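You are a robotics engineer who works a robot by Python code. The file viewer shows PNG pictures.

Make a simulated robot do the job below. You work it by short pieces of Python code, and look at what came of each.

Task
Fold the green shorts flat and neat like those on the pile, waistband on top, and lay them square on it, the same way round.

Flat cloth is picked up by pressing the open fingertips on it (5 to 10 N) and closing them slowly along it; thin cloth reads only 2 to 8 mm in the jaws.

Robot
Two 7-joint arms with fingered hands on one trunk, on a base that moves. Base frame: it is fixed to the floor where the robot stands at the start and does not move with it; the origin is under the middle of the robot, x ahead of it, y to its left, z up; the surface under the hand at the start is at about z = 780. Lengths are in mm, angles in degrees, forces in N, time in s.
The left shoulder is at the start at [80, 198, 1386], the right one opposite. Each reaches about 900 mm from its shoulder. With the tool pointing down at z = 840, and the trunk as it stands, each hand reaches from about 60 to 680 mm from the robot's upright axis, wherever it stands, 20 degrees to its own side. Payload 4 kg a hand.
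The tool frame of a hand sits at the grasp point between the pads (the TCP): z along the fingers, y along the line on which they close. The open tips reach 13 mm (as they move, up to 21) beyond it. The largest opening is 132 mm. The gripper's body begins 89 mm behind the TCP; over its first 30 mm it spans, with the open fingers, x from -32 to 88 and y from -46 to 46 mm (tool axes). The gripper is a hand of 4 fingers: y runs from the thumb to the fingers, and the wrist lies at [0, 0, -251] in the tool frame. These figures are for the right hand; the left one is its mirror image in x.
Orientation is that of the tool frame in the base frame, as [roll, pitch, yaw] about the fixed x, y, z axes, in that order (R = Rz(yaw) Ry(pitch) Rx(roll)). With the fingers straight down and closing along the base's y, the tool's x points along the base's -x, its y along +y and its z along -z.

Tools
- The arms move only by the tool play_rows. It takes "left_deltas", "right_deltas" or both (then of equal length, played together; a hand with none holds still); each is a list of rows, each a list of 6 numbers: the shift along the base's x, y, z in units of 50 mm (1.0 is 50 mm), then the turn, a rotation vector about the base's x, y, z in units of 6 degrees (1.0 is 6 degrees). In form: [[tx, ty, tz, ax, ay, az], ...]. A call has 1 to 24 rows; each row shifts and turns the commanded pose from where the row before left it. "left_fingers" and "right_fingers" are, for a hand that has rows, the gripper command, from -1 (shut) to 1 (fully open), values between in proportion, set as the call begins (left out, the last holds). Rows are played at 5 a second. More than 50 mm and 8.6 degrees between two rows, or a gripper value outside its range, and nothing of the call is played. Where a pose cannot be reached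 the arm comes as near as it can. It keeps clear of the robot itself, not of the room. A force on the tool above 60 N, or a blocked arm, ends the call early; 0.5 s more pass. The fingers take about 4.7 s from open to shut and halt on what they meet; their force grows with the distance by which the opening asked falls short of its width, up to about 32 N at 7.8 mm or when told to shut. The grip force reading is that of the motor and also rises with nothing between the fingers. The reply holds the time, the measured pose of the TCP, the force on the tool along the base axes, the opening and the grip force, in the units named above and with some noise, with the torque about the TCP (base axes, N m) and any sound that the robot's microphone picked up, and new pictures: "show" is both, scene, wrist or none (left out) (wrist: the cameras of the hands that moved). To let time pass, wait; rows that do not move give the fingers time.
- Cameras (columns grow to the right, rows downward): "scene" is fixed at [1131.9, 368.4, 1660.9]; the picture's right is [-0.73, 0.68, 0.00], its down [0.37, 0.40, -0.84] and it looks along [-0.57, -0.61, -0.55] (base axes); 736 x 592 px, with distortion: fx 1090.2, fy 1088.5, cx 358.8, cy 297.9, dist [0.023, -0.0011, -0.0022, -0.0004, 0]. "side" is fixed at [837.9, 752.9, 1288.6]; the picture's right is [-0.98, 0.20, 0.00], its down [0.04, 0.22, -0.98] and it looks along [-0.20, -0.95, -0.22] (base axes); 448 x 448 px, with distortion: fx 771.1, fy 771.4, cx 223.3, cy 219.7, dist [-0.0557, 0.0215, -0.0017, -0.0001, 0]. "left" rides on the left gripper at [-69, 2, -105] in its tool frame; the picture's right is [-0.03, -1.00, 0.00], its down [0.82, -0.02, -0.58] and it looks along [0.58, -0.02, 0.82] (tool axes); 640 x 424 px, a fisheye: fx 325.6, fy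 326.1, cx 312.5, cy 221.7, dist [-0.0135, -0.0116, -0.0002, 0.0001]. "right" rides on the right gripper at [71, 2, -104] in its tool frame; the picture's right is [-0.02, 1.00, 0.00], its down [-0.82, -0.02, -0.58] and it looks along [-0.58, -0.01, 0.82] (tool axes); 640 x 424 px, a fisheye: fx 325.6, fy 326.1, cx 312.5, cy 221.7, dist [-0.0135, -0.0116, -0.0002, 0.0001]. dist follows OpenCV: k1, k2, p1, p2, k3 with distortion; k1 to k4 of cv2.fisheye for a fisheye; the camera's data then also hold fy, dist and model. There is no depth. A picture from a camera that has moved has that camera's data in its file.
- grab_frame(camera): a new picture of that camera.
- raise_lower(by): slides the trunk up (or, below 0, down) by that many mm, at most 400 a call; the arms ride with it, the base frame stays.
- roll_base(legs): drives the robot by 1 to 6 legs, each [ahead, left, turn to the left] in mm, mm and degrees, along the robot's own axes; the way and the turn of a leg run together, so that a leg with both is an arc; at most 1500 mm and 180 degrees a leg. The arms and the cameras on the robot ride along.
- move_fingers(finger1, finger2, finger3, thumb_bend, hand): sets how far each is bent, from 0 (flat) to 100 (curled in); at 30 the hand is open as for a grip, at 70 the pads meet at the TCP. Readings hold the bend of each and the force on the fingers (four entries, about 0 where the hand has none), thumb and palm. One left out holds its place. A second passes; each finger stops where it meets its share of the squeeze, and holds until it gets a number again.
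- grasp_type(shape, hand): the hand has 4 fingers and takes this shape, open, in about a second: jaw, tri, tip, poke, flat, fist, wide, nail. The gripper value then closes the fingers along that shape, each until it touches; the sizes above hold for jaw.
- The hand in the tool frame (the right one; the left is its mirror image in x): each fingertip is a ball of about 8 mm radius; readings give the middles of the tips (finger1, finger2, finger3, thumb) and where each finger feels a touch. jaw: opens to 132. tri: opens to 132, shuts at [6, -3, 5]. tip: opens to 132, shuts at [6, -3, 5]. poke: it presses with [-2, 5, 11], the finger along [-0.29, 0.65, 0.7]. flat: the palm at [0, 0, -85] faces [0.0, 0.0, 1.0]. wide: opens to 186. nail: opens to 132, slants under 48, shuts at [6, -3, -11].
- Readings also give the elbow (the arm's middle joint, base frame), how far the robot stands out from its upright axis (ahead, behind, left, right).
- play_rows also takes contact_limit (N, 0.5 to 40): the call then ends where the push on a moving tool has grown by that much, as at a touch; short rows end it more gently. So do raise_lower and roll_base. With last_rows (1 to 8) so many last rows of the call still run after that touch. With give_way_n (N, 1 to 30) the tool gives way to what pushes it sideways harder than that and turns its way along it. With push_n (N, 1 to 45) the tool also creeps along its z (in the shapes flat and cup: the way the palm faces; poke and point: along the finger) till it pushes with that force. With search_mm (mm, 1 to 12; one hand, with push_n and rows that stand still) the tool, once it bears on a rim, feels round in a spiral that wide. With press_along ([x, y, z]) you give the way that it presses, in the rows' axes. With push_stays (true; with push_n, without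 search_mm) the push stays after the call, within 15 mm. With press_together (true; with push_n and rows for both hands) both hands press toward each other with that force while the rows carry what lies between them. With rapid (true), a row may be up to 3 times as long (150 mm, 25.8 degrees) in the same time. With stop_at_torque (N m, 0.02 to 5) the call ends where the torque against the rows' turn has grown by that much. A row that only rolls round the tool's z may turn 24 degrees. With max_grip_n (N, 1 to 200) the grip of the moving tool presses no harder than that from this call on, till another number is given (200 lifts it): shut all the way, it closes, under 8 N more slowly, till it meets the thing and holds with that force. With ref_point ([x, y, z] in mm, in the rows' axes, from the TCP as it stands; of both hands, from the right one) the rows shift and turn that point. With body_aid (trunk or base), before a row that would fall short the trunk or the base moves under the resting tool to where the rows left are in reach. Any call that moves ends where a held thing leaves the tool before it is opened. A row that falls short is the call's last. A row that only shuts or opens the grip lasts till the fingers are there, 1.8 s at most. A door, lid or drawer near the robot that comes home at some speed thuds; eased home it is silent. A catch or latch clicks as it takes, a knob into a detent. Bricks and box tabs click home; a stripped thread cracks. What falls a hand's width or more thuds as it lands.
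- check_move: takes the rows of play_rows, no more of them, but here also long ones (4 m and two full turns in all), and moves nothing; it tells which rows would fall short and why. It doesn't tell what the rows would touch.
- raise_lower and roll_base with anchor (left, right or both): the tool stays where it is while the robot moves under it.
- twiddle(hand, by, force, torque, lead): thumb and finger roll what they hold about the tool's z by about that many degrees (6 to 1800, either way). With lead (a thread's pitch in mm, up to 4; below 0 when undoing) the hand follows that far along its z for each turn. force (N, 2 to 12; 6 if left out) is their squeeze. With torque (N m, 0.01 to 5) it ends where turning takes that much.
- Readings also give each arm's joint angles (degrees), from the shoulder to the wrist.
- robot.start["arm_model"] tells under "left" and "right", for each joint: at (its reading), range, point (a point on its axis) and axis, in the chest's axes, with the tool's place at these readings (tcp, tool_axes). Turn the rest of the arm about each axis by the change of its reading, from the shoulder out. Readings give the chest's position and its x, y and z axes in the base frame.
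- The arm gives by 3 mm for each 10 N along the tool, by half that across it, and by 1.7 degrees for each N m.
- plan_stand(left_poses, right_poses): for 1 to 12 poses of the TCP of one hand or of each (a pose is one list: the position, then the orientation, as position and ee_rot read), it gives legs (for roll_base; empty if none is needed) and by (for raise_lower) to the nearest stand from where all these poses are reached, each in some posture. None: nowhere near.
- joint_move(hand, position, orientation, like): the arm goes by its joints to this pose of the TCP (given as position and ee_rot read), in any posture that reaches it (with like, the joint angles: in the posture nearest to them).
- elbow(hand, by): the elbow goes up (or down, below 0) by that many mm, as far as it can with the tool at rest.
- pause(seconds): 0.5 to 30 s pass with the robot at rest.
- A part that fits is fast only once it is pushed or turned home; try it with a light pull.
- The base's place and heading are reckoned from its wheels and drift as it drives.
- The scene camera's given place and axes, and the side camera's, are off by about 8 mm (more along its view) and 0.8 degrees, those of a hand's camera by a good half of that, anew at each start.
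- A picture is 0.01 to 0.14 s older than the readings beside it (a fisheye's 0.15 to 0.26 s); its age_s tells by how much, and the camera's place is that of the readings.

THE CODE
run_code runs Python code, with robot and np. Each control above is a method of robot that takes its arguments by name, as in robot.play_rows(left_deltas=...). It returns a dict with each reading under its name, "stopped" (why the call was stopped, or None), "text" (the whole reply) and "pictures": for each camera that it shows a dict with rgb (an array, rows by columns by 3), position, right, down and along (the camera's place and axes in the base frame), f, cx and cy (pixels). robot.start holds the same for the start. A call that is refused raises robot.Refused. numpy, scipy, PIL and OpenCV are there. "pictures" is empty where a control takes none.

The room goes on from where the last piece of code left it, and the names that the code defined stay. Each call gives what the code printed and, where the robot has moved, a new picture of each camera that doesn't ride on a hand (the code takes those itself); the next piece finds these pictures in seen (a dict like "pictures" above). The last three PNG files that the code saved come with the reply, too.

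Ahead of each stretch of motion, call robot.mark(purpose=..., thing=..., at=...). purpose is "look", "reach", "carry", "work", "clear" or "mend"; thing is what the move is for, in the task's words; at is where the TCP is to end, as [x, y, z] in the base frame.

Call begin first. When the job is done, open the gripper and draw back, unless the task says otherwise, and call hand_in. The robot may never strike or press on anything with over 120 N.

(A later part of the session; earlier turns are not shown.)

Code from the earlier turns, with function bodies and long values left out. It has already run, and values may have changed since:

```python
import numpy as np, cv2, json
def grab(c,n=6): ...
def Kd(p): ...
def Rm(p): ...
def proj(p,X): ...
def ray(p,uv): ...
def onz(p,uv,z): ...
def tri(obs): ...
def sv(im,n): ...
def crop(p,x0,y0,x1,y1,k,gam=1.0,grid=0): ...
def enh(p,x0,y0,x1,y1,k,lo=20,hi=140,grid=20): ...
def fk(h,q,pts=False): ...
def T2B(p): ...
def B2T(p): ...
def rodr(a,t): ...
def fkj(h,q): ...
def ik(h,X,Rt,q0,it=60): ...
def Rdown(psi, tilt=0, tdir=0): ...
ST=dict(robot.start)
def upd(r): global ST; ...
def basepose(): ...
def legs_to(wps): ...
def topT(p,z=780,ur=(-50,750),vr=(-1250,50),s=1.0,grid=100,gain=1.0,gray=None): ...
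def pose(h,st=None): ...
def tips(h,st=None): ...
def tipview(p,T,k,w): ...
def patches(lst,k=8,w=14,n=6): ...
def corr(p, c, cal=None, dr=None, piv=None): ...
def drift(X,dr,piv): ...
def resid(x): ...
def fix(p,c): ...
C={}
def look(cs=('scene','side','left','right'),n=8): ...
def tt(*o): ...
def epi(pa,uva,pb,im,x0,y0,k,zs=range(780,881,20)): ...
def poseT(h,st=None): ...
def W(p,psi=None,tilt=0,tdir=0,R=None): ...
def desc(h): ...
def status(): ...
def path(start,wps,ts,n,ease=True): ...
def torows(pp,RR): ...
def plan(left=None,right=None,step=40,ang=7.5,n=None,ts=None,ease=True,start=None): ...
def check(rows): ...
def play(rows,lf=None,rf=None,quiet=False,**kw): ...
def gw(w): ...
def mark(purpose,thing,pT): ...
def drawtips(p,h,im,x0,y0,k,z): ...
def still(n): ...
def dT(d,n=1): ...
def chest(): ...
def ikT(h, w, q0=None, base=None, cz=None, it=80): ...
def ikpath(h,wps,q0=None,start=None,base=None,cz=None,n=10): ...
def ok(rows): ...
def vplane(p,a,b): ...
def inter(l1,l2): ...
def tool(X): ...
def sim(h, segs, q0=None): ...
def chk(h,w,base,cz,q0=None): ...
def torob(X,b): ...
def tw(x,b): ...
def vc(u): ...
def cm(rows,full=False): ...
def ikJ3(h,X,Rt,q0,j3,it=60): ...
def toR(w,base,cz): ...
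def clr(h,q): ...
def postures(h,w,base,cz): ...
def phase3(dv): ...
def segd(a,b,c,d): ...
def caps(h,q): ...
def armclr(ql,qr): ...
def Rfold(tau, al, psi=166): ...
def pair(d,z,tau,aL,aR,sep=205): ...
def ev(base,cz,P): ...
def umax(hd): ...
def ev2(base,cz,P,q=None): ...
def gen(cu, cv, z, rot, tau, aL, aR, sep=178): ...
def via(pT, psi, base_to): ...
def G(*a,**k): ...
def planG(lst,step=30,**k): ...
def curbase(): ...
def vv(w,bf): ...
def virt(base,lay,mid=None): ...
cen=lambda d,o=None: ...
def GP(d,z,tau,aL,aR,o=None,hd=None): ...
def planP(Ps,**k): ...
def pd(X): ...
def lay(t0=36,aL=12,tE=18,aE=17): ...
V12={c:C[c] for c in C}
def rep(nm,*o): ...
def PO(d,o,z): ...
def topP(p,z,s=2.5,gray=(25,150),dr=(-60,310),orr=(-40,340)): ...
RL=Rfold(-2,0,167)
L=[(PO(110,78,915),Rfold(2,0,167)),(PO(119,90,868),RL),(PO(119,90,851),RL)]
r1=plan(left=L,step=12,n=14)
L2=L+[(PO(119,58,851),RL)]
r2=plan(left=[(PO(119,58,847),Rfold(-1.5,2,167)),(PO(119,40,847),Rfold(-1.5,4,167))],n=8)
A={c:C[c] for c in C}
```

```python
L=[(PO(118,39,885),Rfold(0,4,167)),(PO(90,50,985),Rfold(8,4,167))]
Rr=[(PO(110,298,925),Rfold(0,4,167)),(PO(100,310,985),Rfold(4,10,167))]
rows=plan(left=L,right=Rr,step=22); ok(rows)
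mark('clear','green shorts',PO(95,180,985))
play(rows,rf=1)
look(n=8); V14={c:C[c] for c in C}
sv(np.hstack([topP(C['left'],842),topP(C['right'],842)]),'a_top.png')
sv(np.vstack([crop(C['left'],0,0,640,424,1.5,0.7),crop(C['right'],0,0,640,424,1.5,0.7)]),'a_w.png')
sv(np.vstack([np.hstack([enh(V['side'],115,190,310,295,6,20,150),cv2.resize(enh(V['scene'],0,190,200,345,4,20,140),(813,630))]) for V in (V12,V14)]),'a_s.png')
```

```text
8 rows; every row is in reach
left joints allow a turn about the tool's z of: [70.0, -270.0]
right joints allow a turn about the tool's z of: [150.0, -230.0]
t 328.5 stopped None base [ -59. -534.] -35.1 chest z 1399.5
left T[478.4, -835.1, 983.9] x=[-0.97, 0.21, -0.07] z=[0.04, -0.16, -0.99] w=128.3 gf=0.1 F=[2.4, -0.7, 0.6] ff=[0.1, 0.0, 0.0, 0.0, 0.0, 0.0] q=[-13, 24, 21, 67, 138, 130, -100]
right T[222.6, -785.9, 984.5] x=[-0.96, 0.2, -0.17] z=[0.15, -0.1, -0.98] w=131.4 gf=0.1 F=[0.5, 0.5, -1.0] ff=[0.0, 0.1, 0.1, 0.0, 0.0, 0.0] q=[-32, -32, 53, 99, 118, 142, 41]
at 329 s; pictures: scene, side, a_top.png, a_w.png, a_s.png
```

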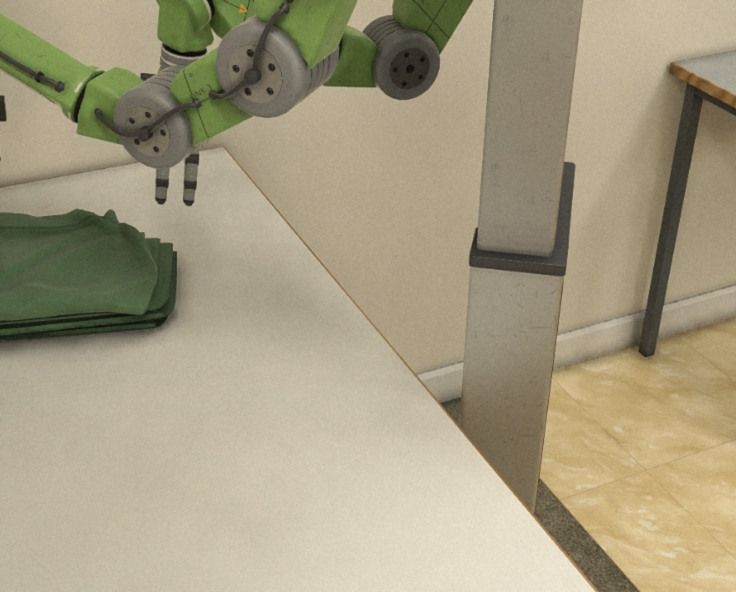

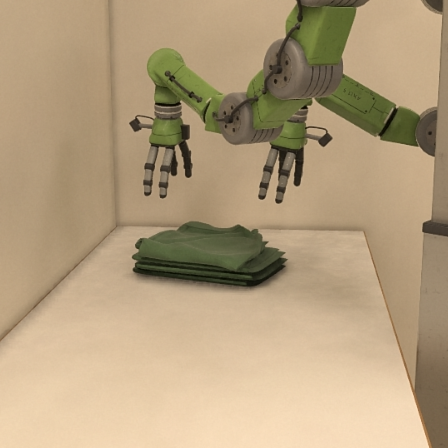

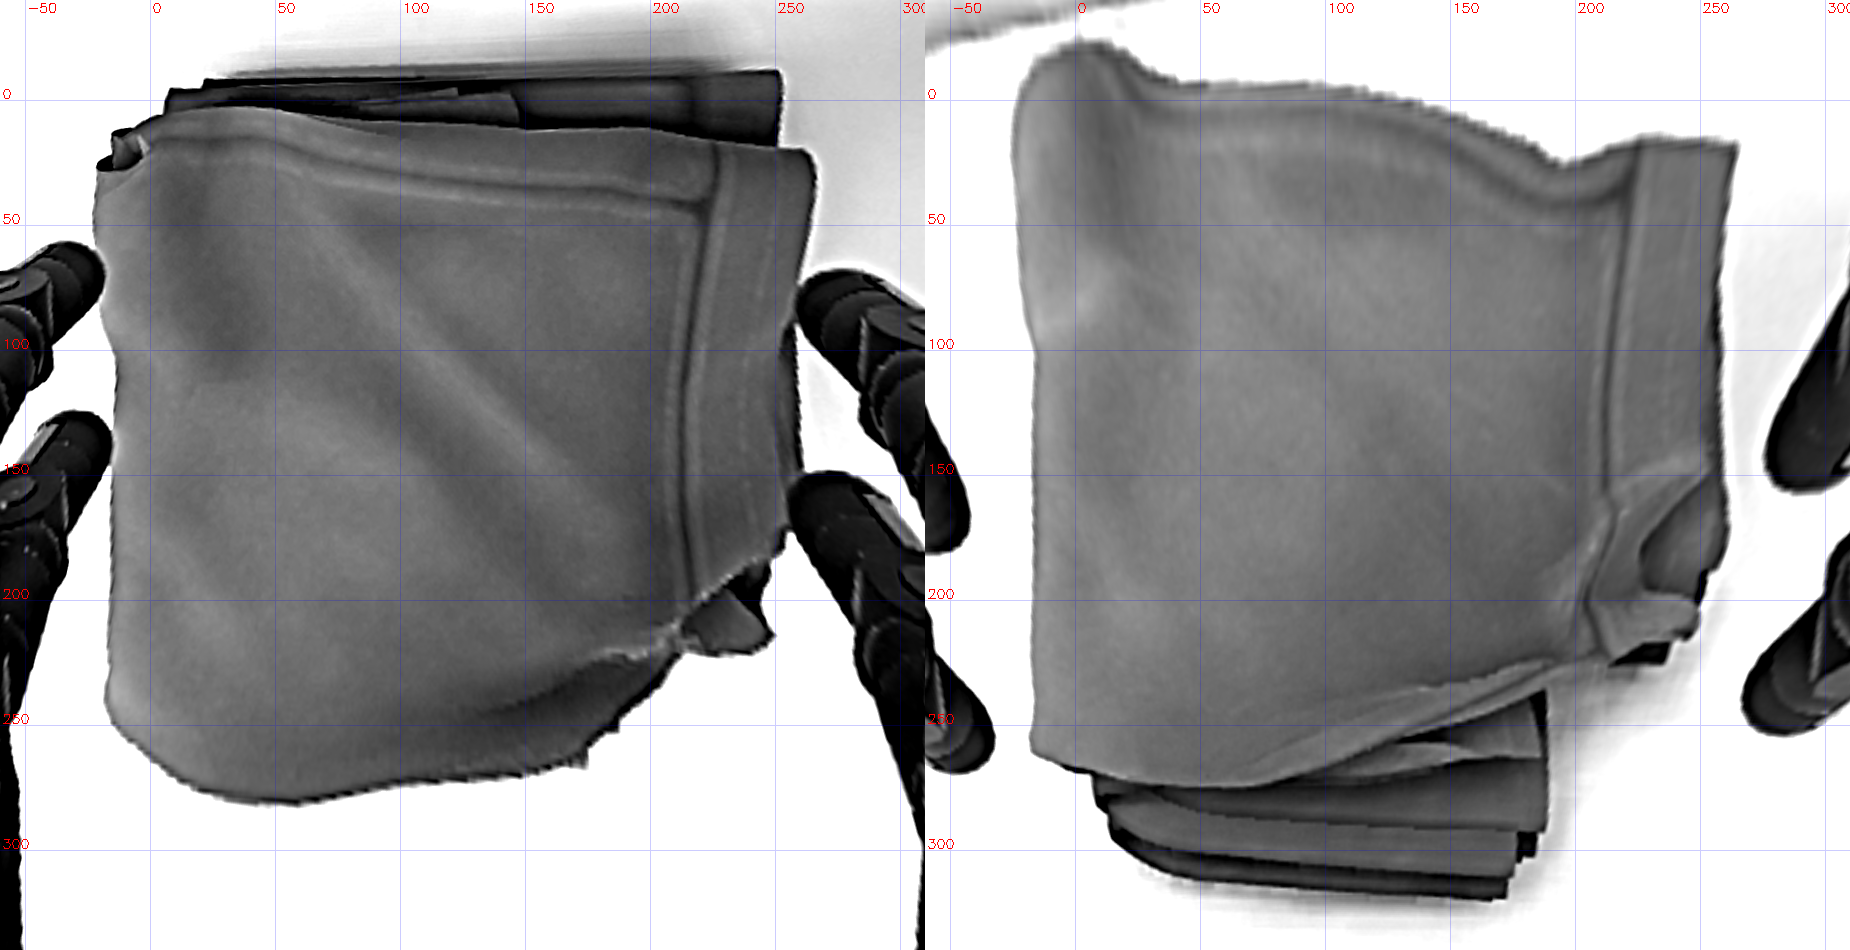

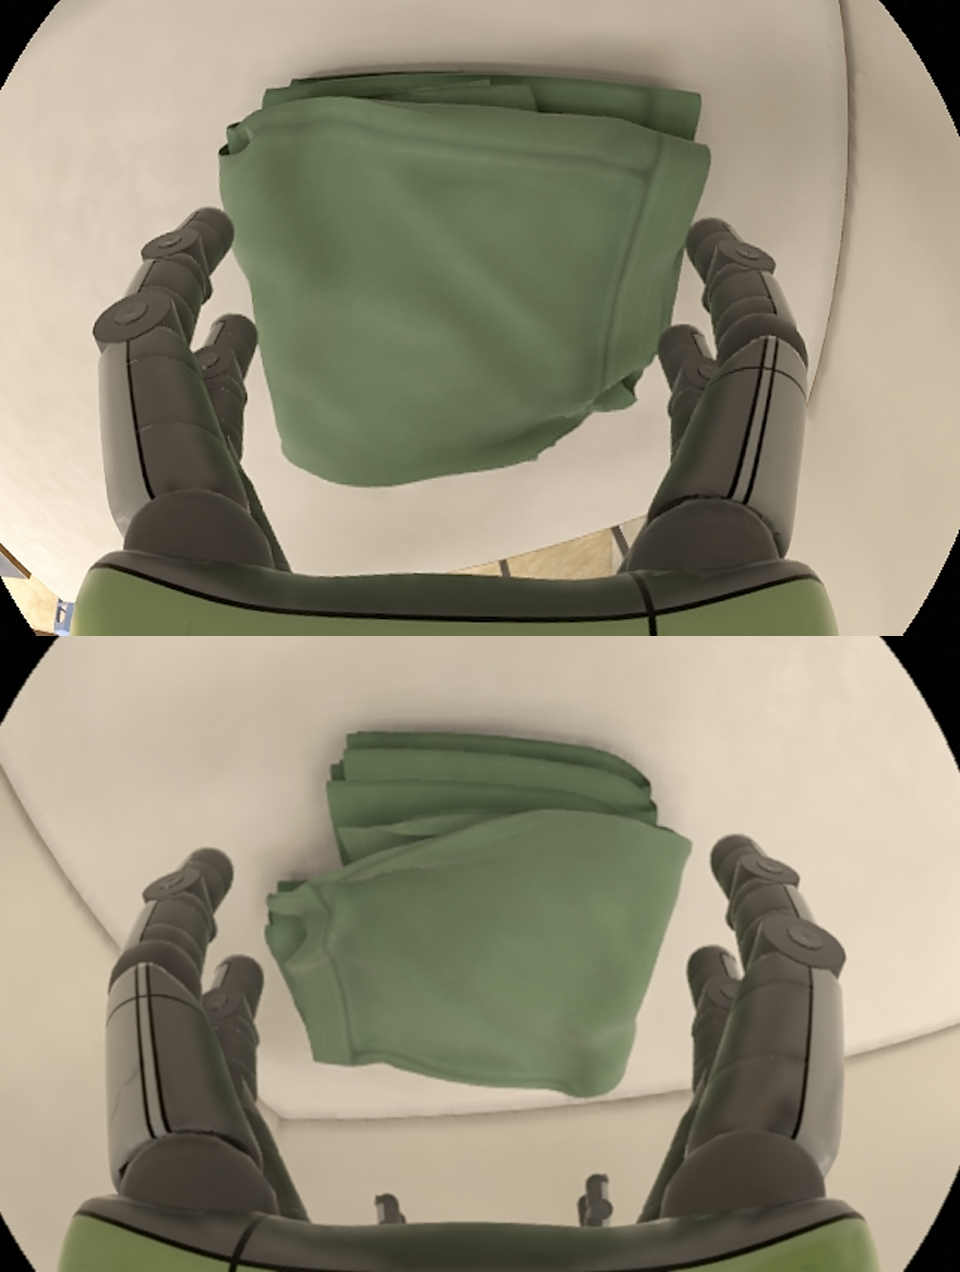

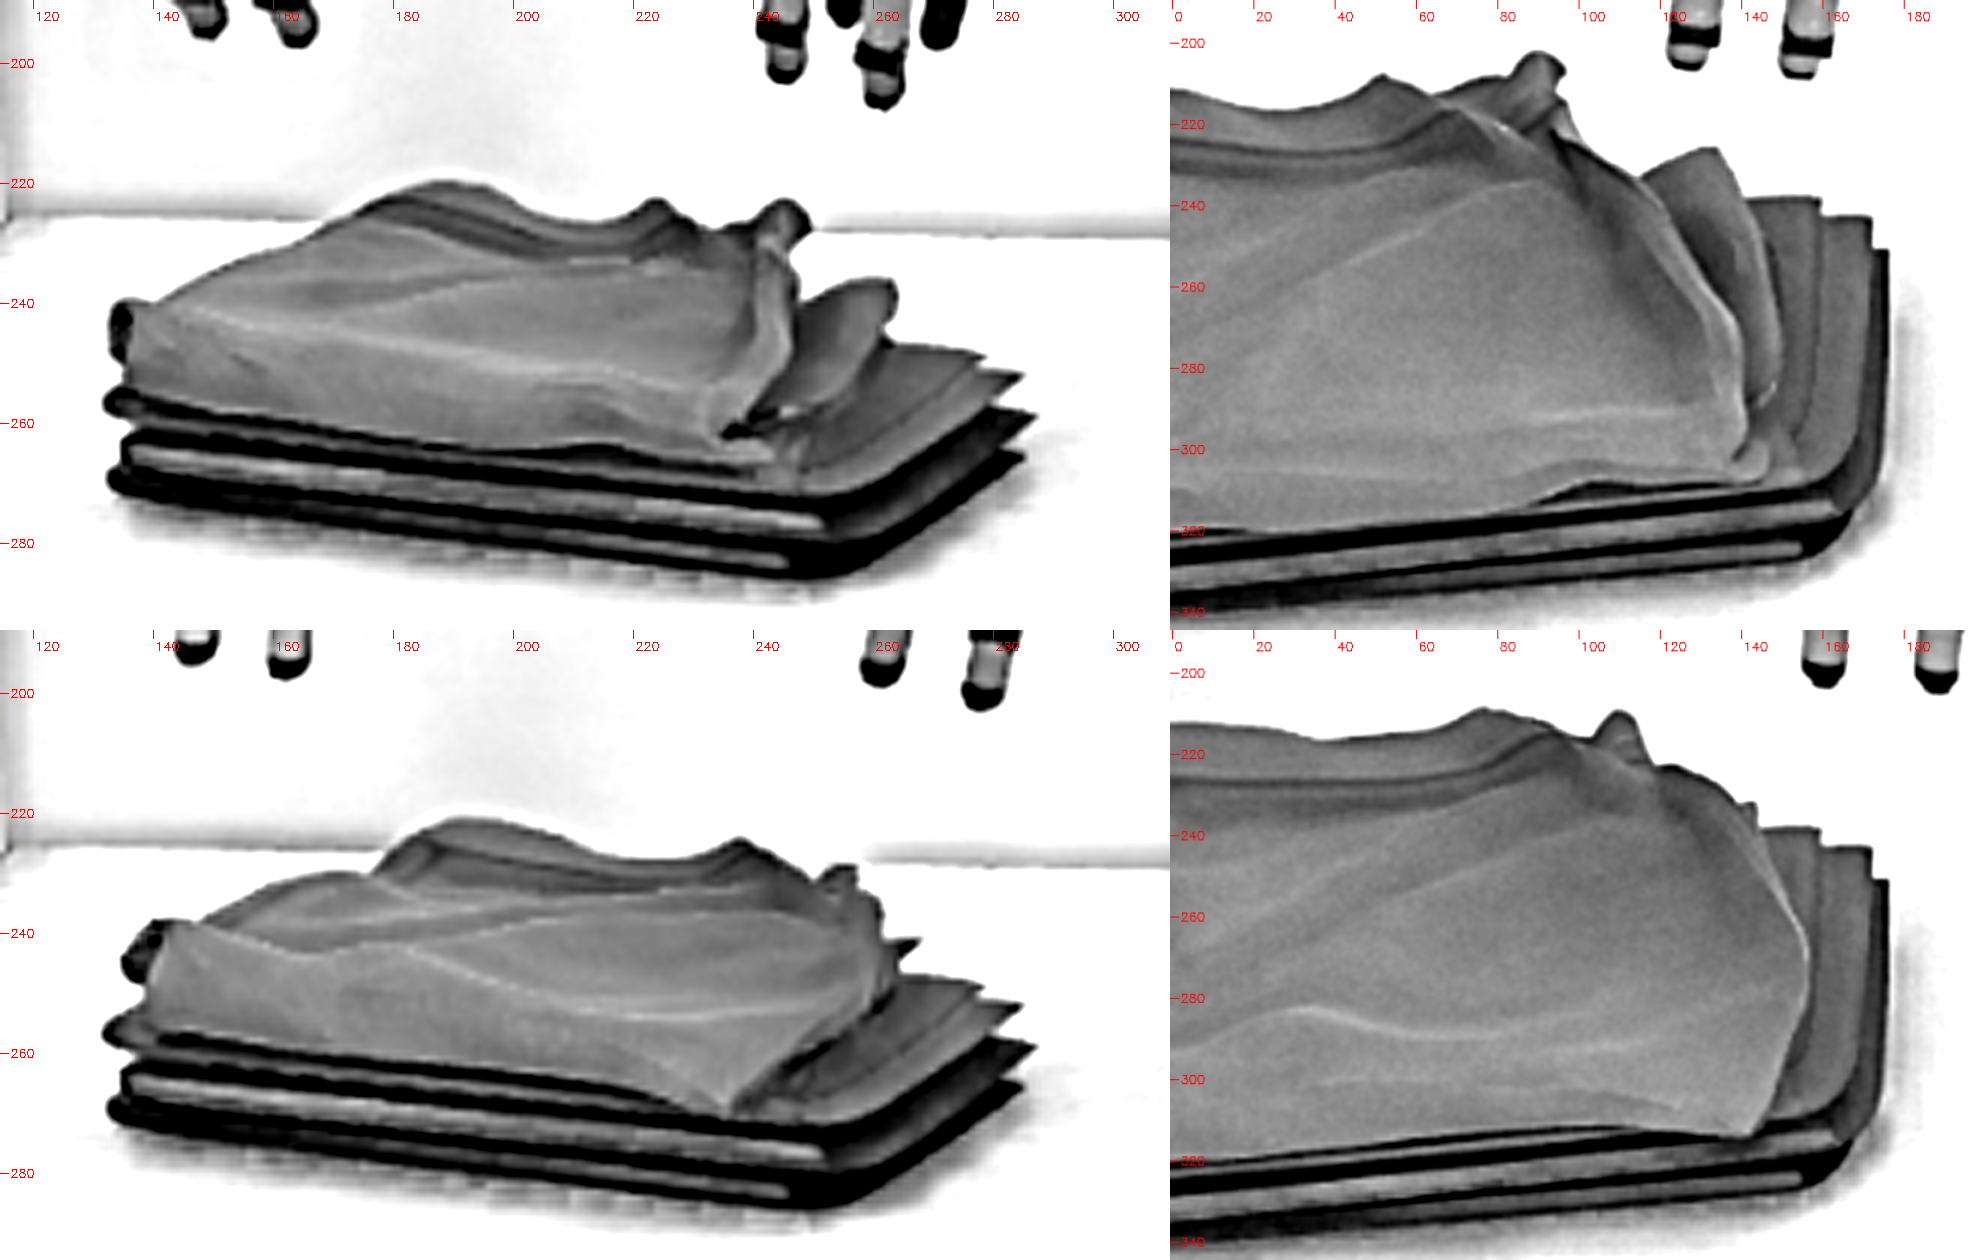

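```python
RL=Rfold(-0.5,0,167)
r1=plan(left=[(PO(62,44,900),Rfold(1,0,167)),(PO(59,42,872),RL),(PO(59,42,850),RL)],step=11,n=15); ok(r1)
mark('work','green shorts',PO(59,42,850))
play({'left':np.vstack([r1['left'],still(2)])},lf=gw(94))
r2=plan(left=[(PO(59,42,890),RL),(PO(45,60,985),Rfold(6,4,167))],step=22); ok(r2)
mark('clear','green shorts',PO(45,60,985))
play(r2)
look(n=8); V15={c:C[c] for c in C}
sv(np.hstack([topP(C['left'],842),topP(C['right'],842)]),'a_top.png')
sv(np.vstack([np.hstack([enh(V['side'],115,190,310,295,6,20,150),cv2.resize(enh(V['scene'],0,190,200,345,4,20,140),(813,630))]) for V in (V14,V15)]),'a_s.png')
```

```text
15 rows; every row is in reach
left joints allow a turn about the tool's z of: [80.0, -260.0]
t 332.3 stopped None base [ -59. -534.] -35.1 chest z 1399.6
left T[493.5, -807.4, 852.0] x=[-0.97, 0.22, -0.0] z=[0.0, 0.01, -1.0] w=94.7 gf=0.1 F=[1.0, 0.4, 6.4] ff=[0.0, 0.0, 0.0, 0.0, 0.0, 0.0] q=[-12, 36, 4, 46, 147, 105, -89]
right T[222.8, -785.6, 984.4] x=[-0.96, 0.2, -0.17] z=[0.15, -0.1, -0.98] w=131.4 gf=0.1 F=[0.4, 0.5, -1.0] ff=[0.0, 0.1, 0.1, 0.0, 0.0, 0.1] q=[-32, -32, 53, 99, 119, 142, 41]
8 rows; every row is in reach
left joints allow a turn about the tool's z of: [70.0, -280.0]
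t 334.4 stopped None base [ -59. -534.] -35.1 chest z 1399.5
left T[477.8, -788.8, 983.8] x=[-0.97, 0.22, -0.07] z=[0.04, -0.12, -0.99] w=94.6 gf=0.1 F=[0.7, 0.4, 0.7] ff=[0.1, 0.0, 0.0, 0.0, 0.0, 0.0] q=[-10, 16, 28, 70, 132, 137, -109]
right T[222.9, -785.6, 984.5] x=[-0.96, 0.2, -0.17] z=[0.15, -0.1, -0.98] w=131.4 gf=0.1 F=[0.3, 0.3, -0.9] ff=[0.0, 0.1, 0.0, 0.0, 0.1, 0.1] q=[-32, -32, 53, 99, 119, 142, 41]
at 334 s; pictures: scene, side, a_top.png, a_s.png
```

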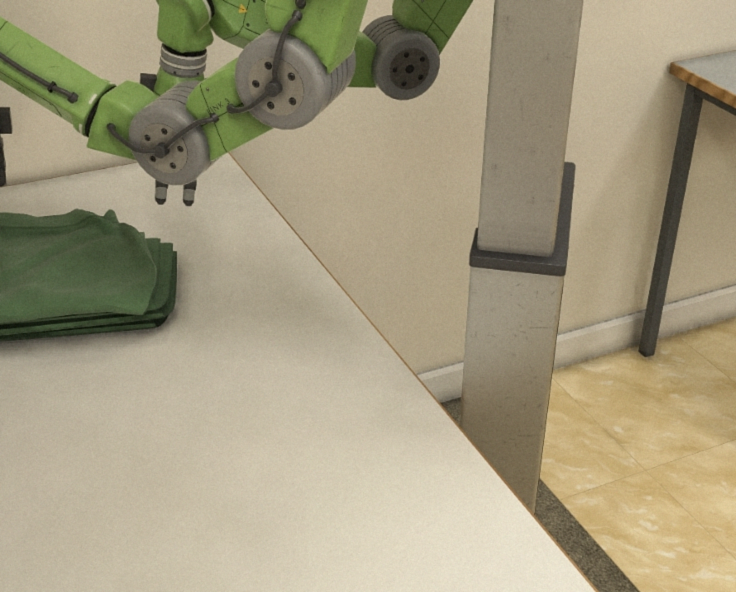

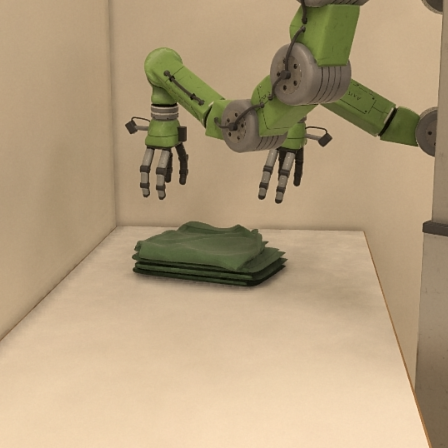

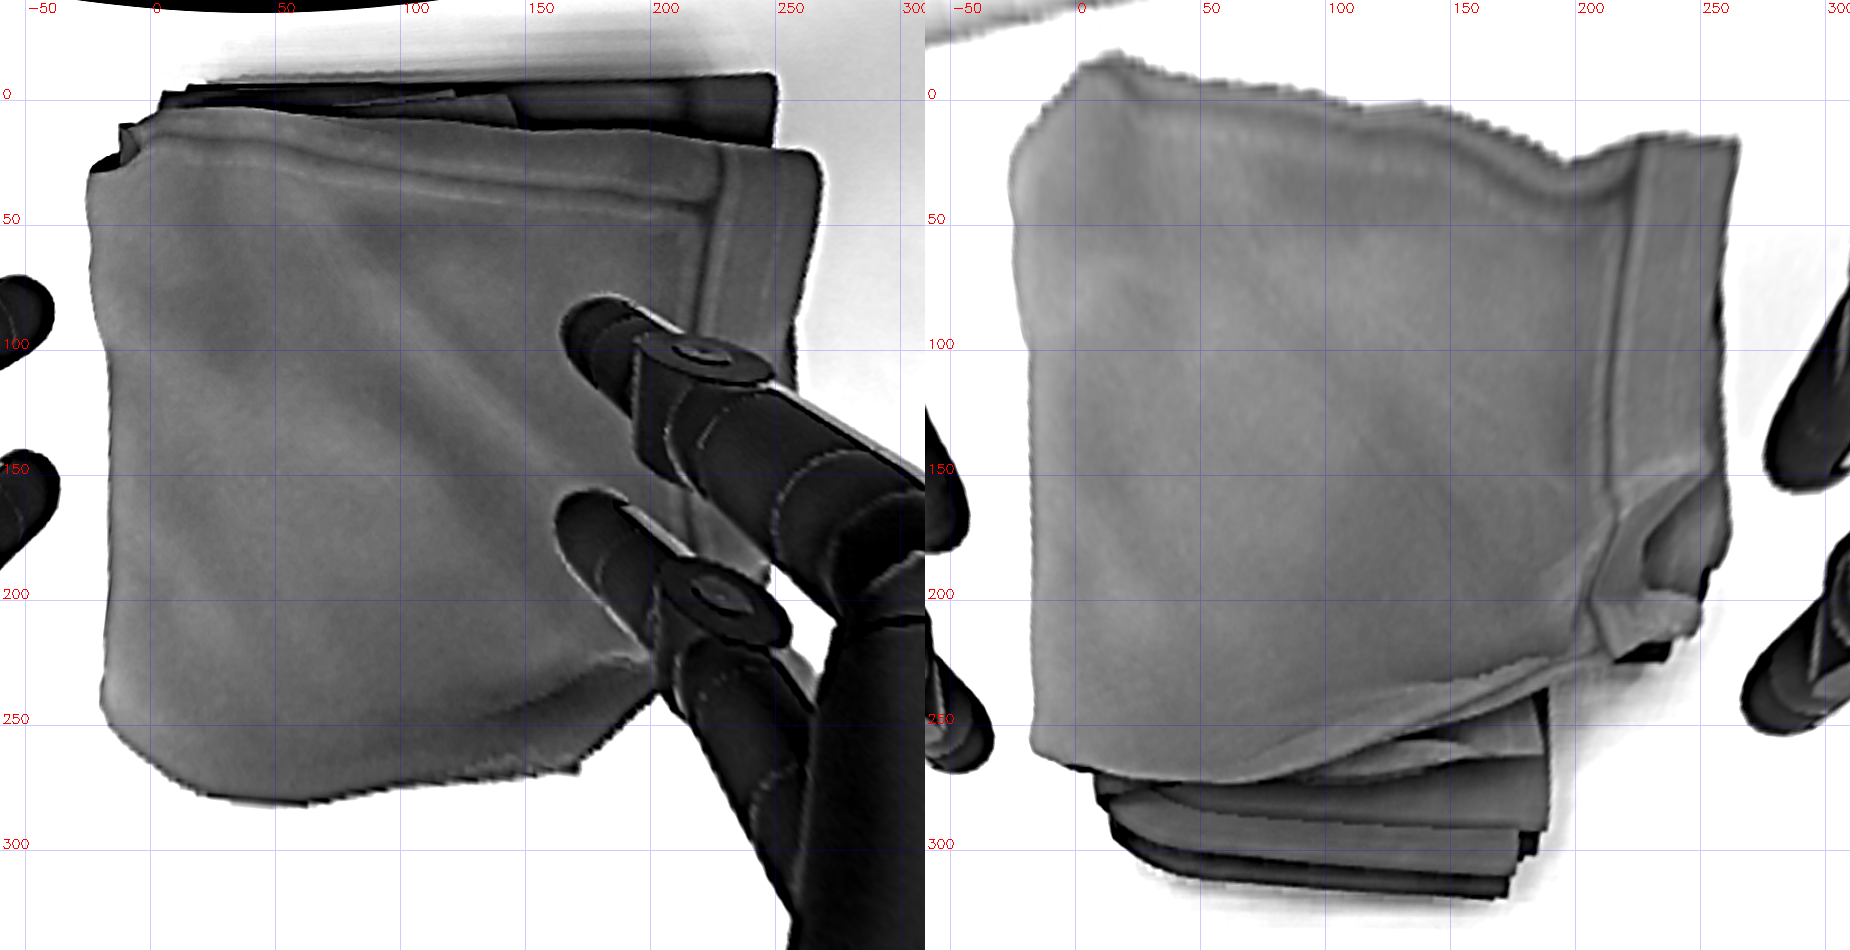

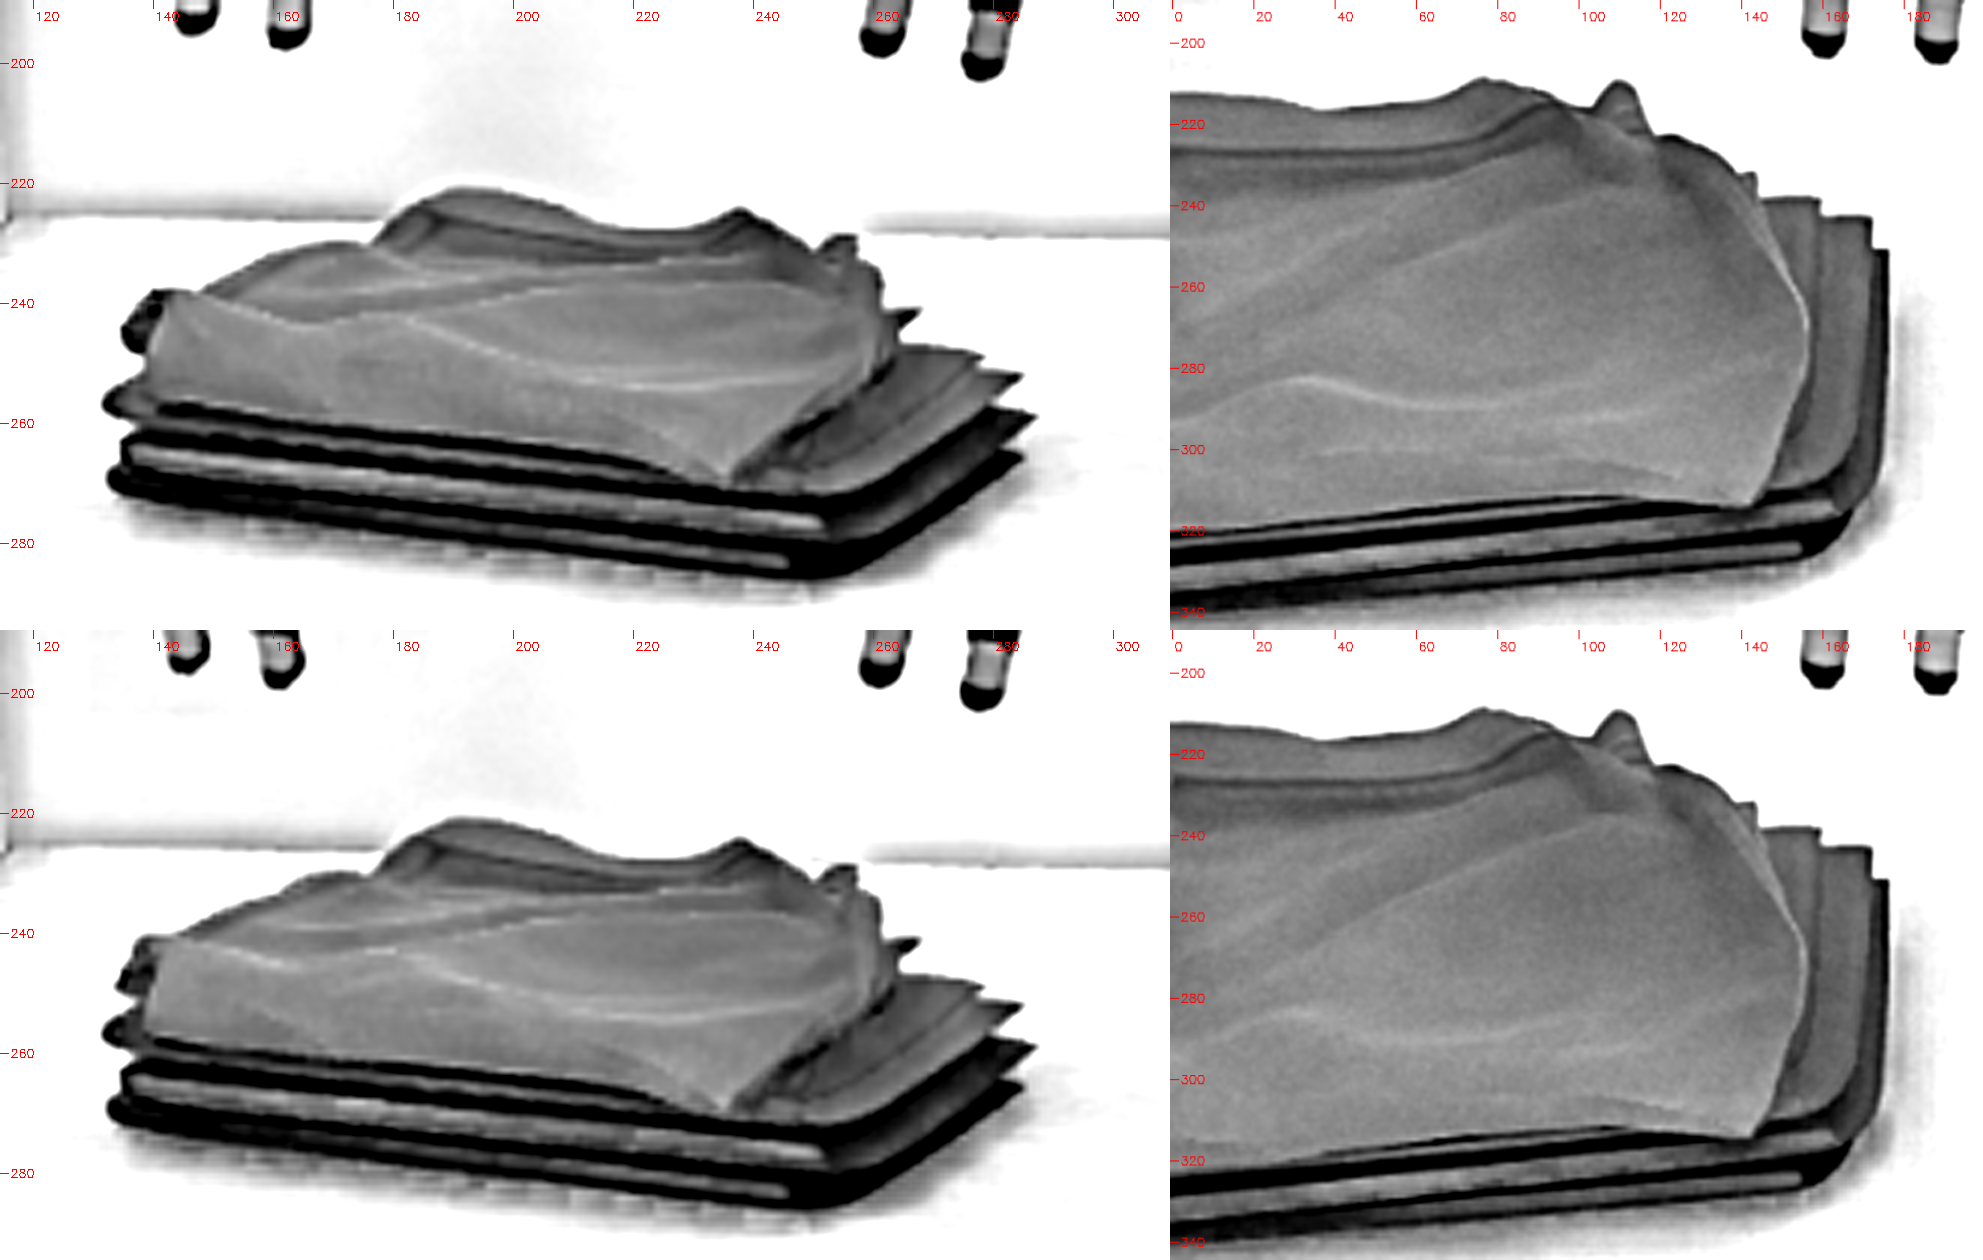

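```python
status()
print(legs_to([(-400,-534,-35)]))
for c in ('scene','side'):
    r=robot.grab_frame(camera=c)
    im=r['pictures'][c]['rgb'] if 'pictures' in r else r['rgb']
    from PIL import Image
    Image.fromarray(np.asarray(im).astype('uint8')).save(f'/tmp/fin_{c}.png')
```

```text
t 334.4 stopped None base [ -59. -534.] -35.1 chest z 1399.5
left T[477.8, -788.8, 983.8] x=[-0.97, 0.22, -0.07] z=[0.04, -0.12, -0.99] w=94.6 gf=0.1 F=[0.7, 0.4, 0.7] ff=[0.1, 0.0, 0.0, 0.0, 0.0, 0.0] q=[-10, 16, 28, 70, 132, 137, -109]
right T[222.9, -785.6, 984.5] x=[-0.96, 0.2, -0.17] z=[0.15, -0.1, -0.98] w=131.4 gf=0.1 F=[0.3, 0.3, -0.9] ff=[0.0, 0.1, 0.0, 0.0, 0.1, 0.1] q=[-32, -32, 53, 99, 119, 142, 41]
[[-279.47132884068526, -195.85208269825864, 0.10000000000000142]]
at 334 s; pictures: fin_scene.png, fin_side.png
```

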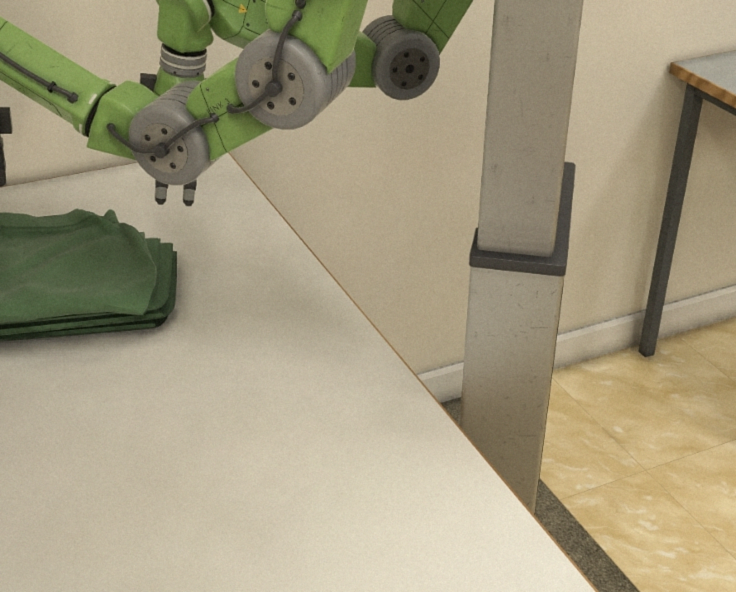

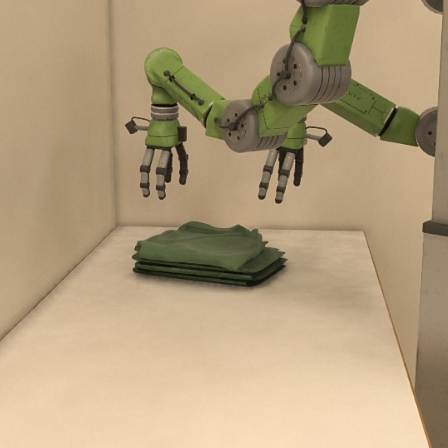

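```python
import cv2
r=robot.grab_frame(camera='scene')
c=r['pictures']['scene'] if 'pictures' in r else r
def ray(c,px):
    K=np.array([[1090.2,0,358.8],[0,1088.5,297.9],[0,0,1]])
    n=cv2.undistortPoints(np.array([[px]],float),K,np.array([0.023,-0.0011,-0.0022,-0.0004,0]))[0,0]
    return np.array(c['right'])*n[0]+np.array(c['down'])*n[1]+np.array(c['along'])
def hit(px,z):
    d=ray(c,px); p=np.array(c['position']); return B2T(p+d*(z-p[2])/d[2])
print('leg foot',hit((647,355),0).round(0))
print('skirting',hit((600,365),0).round(0),hit((730,325),0).round(0))
print('table corner',hit((670,66),750).round(0))
print({k:v for k,v in ST.items() if 'stand' in k or 'elbow' in k or 'out' in k})
```

```text
leg foot [-1068. -1163.     0.]
skirting [ -934. -1179.     0.] [-1353. -1178.     0.]
table corner [-1062. -1248.   750.]
{'left_elbow': [498.0, -603.0, 1143.0], 'right_elbow': [100.0, -675.0, 1114.0], 'stands out': [660.0, 280.0, 280.0, 320.0], "left joints allow a turn about the tool's z of": [70.0, -280.0], "right joints allow a turn about the tool's z of": [150.0, -230.0], 'left hand out of reach, approached as far as the arm can': 'row 5 (row 5: joint 5 at its end (1 is at the shoulder); short by 18.0 mm and 3.0 degrees)', 'right hand out of reach, approached as far as the arm can': 'row 1 (row 1: the arm is stretched; short by 0.0 mm and 0.0 degrees)'}
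at 334 s; pictures: none, as the robot has not moved
```

```python
mark('clear','green shorts',[137,-789,984])
upd(robot.roll_base(legs=legs_to([(-400,-534,-35)])))
status()
for cam in ('left',):
    r=robot.grab_frame(camera=cam)
    im=r['pictures'][cam]['rgb'] if 'pictures' in r else r['rgb']
    Image.fromarray(np.asarray(im).astype('uint8')).save(f'/tmp/fin_{cam}.png')
```

```text
t 336.8 stopped None base [-394. -536.] -34.1 chest z 1399.5
left T[145.1, -786.7, 981.7] x=[-0.98, 0.21, -0.06] z=[0.04, -0.12, -0.99] w=94.6 gf=0.1 F=[0.7, 0.3, 1.0] ff=[0.1, 0.1, 0.2, 0.0, 0.1, 0.1] q=[-10, 17, 28, 70, 132, 137, -109]
right T[-109.7, -787.2, 983.6] x=[-0.97, 0.19, -0.17] z=[0.15, -0.1, -0.98] w=131.4 gf=0.0 F=[0.7, 1.0, -0.1] ff=[0.0, 0.0, 0.1, 0.0, 0.1, 0.0] q=[-31, -32, 53, 98, 119, 142, 41]
at 337 s; pictures: scene, side, fin_left.png
```

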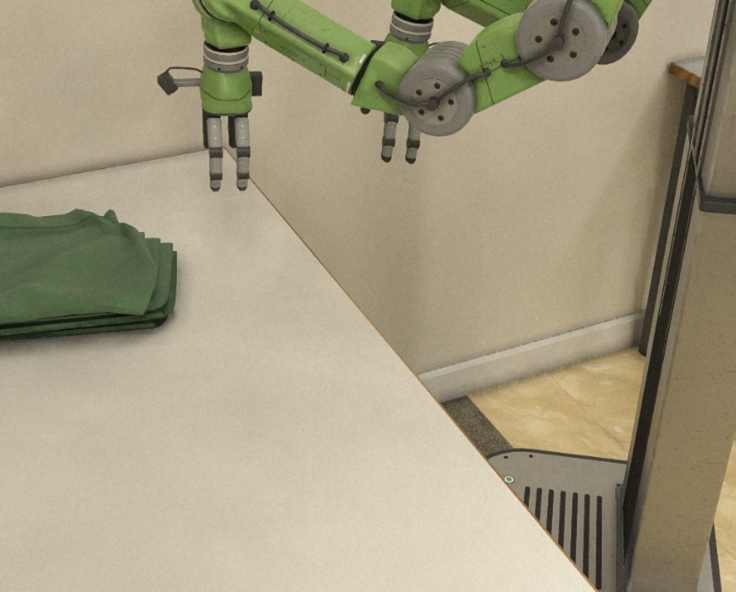

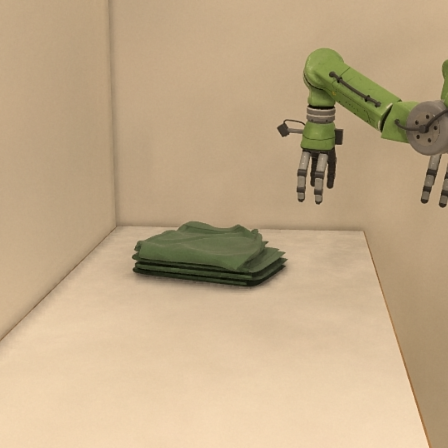

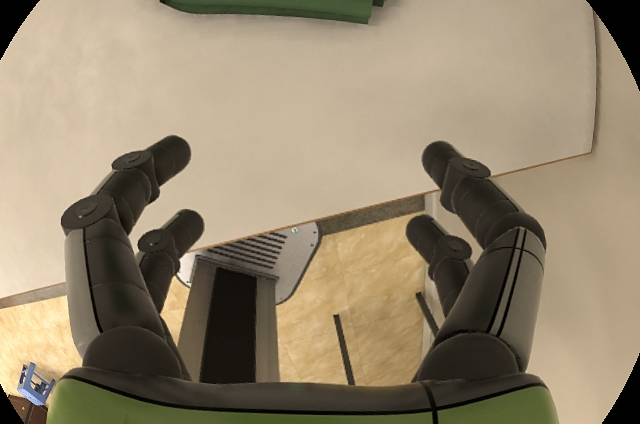

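Request:
hand_in()

```text
Handed in.
```

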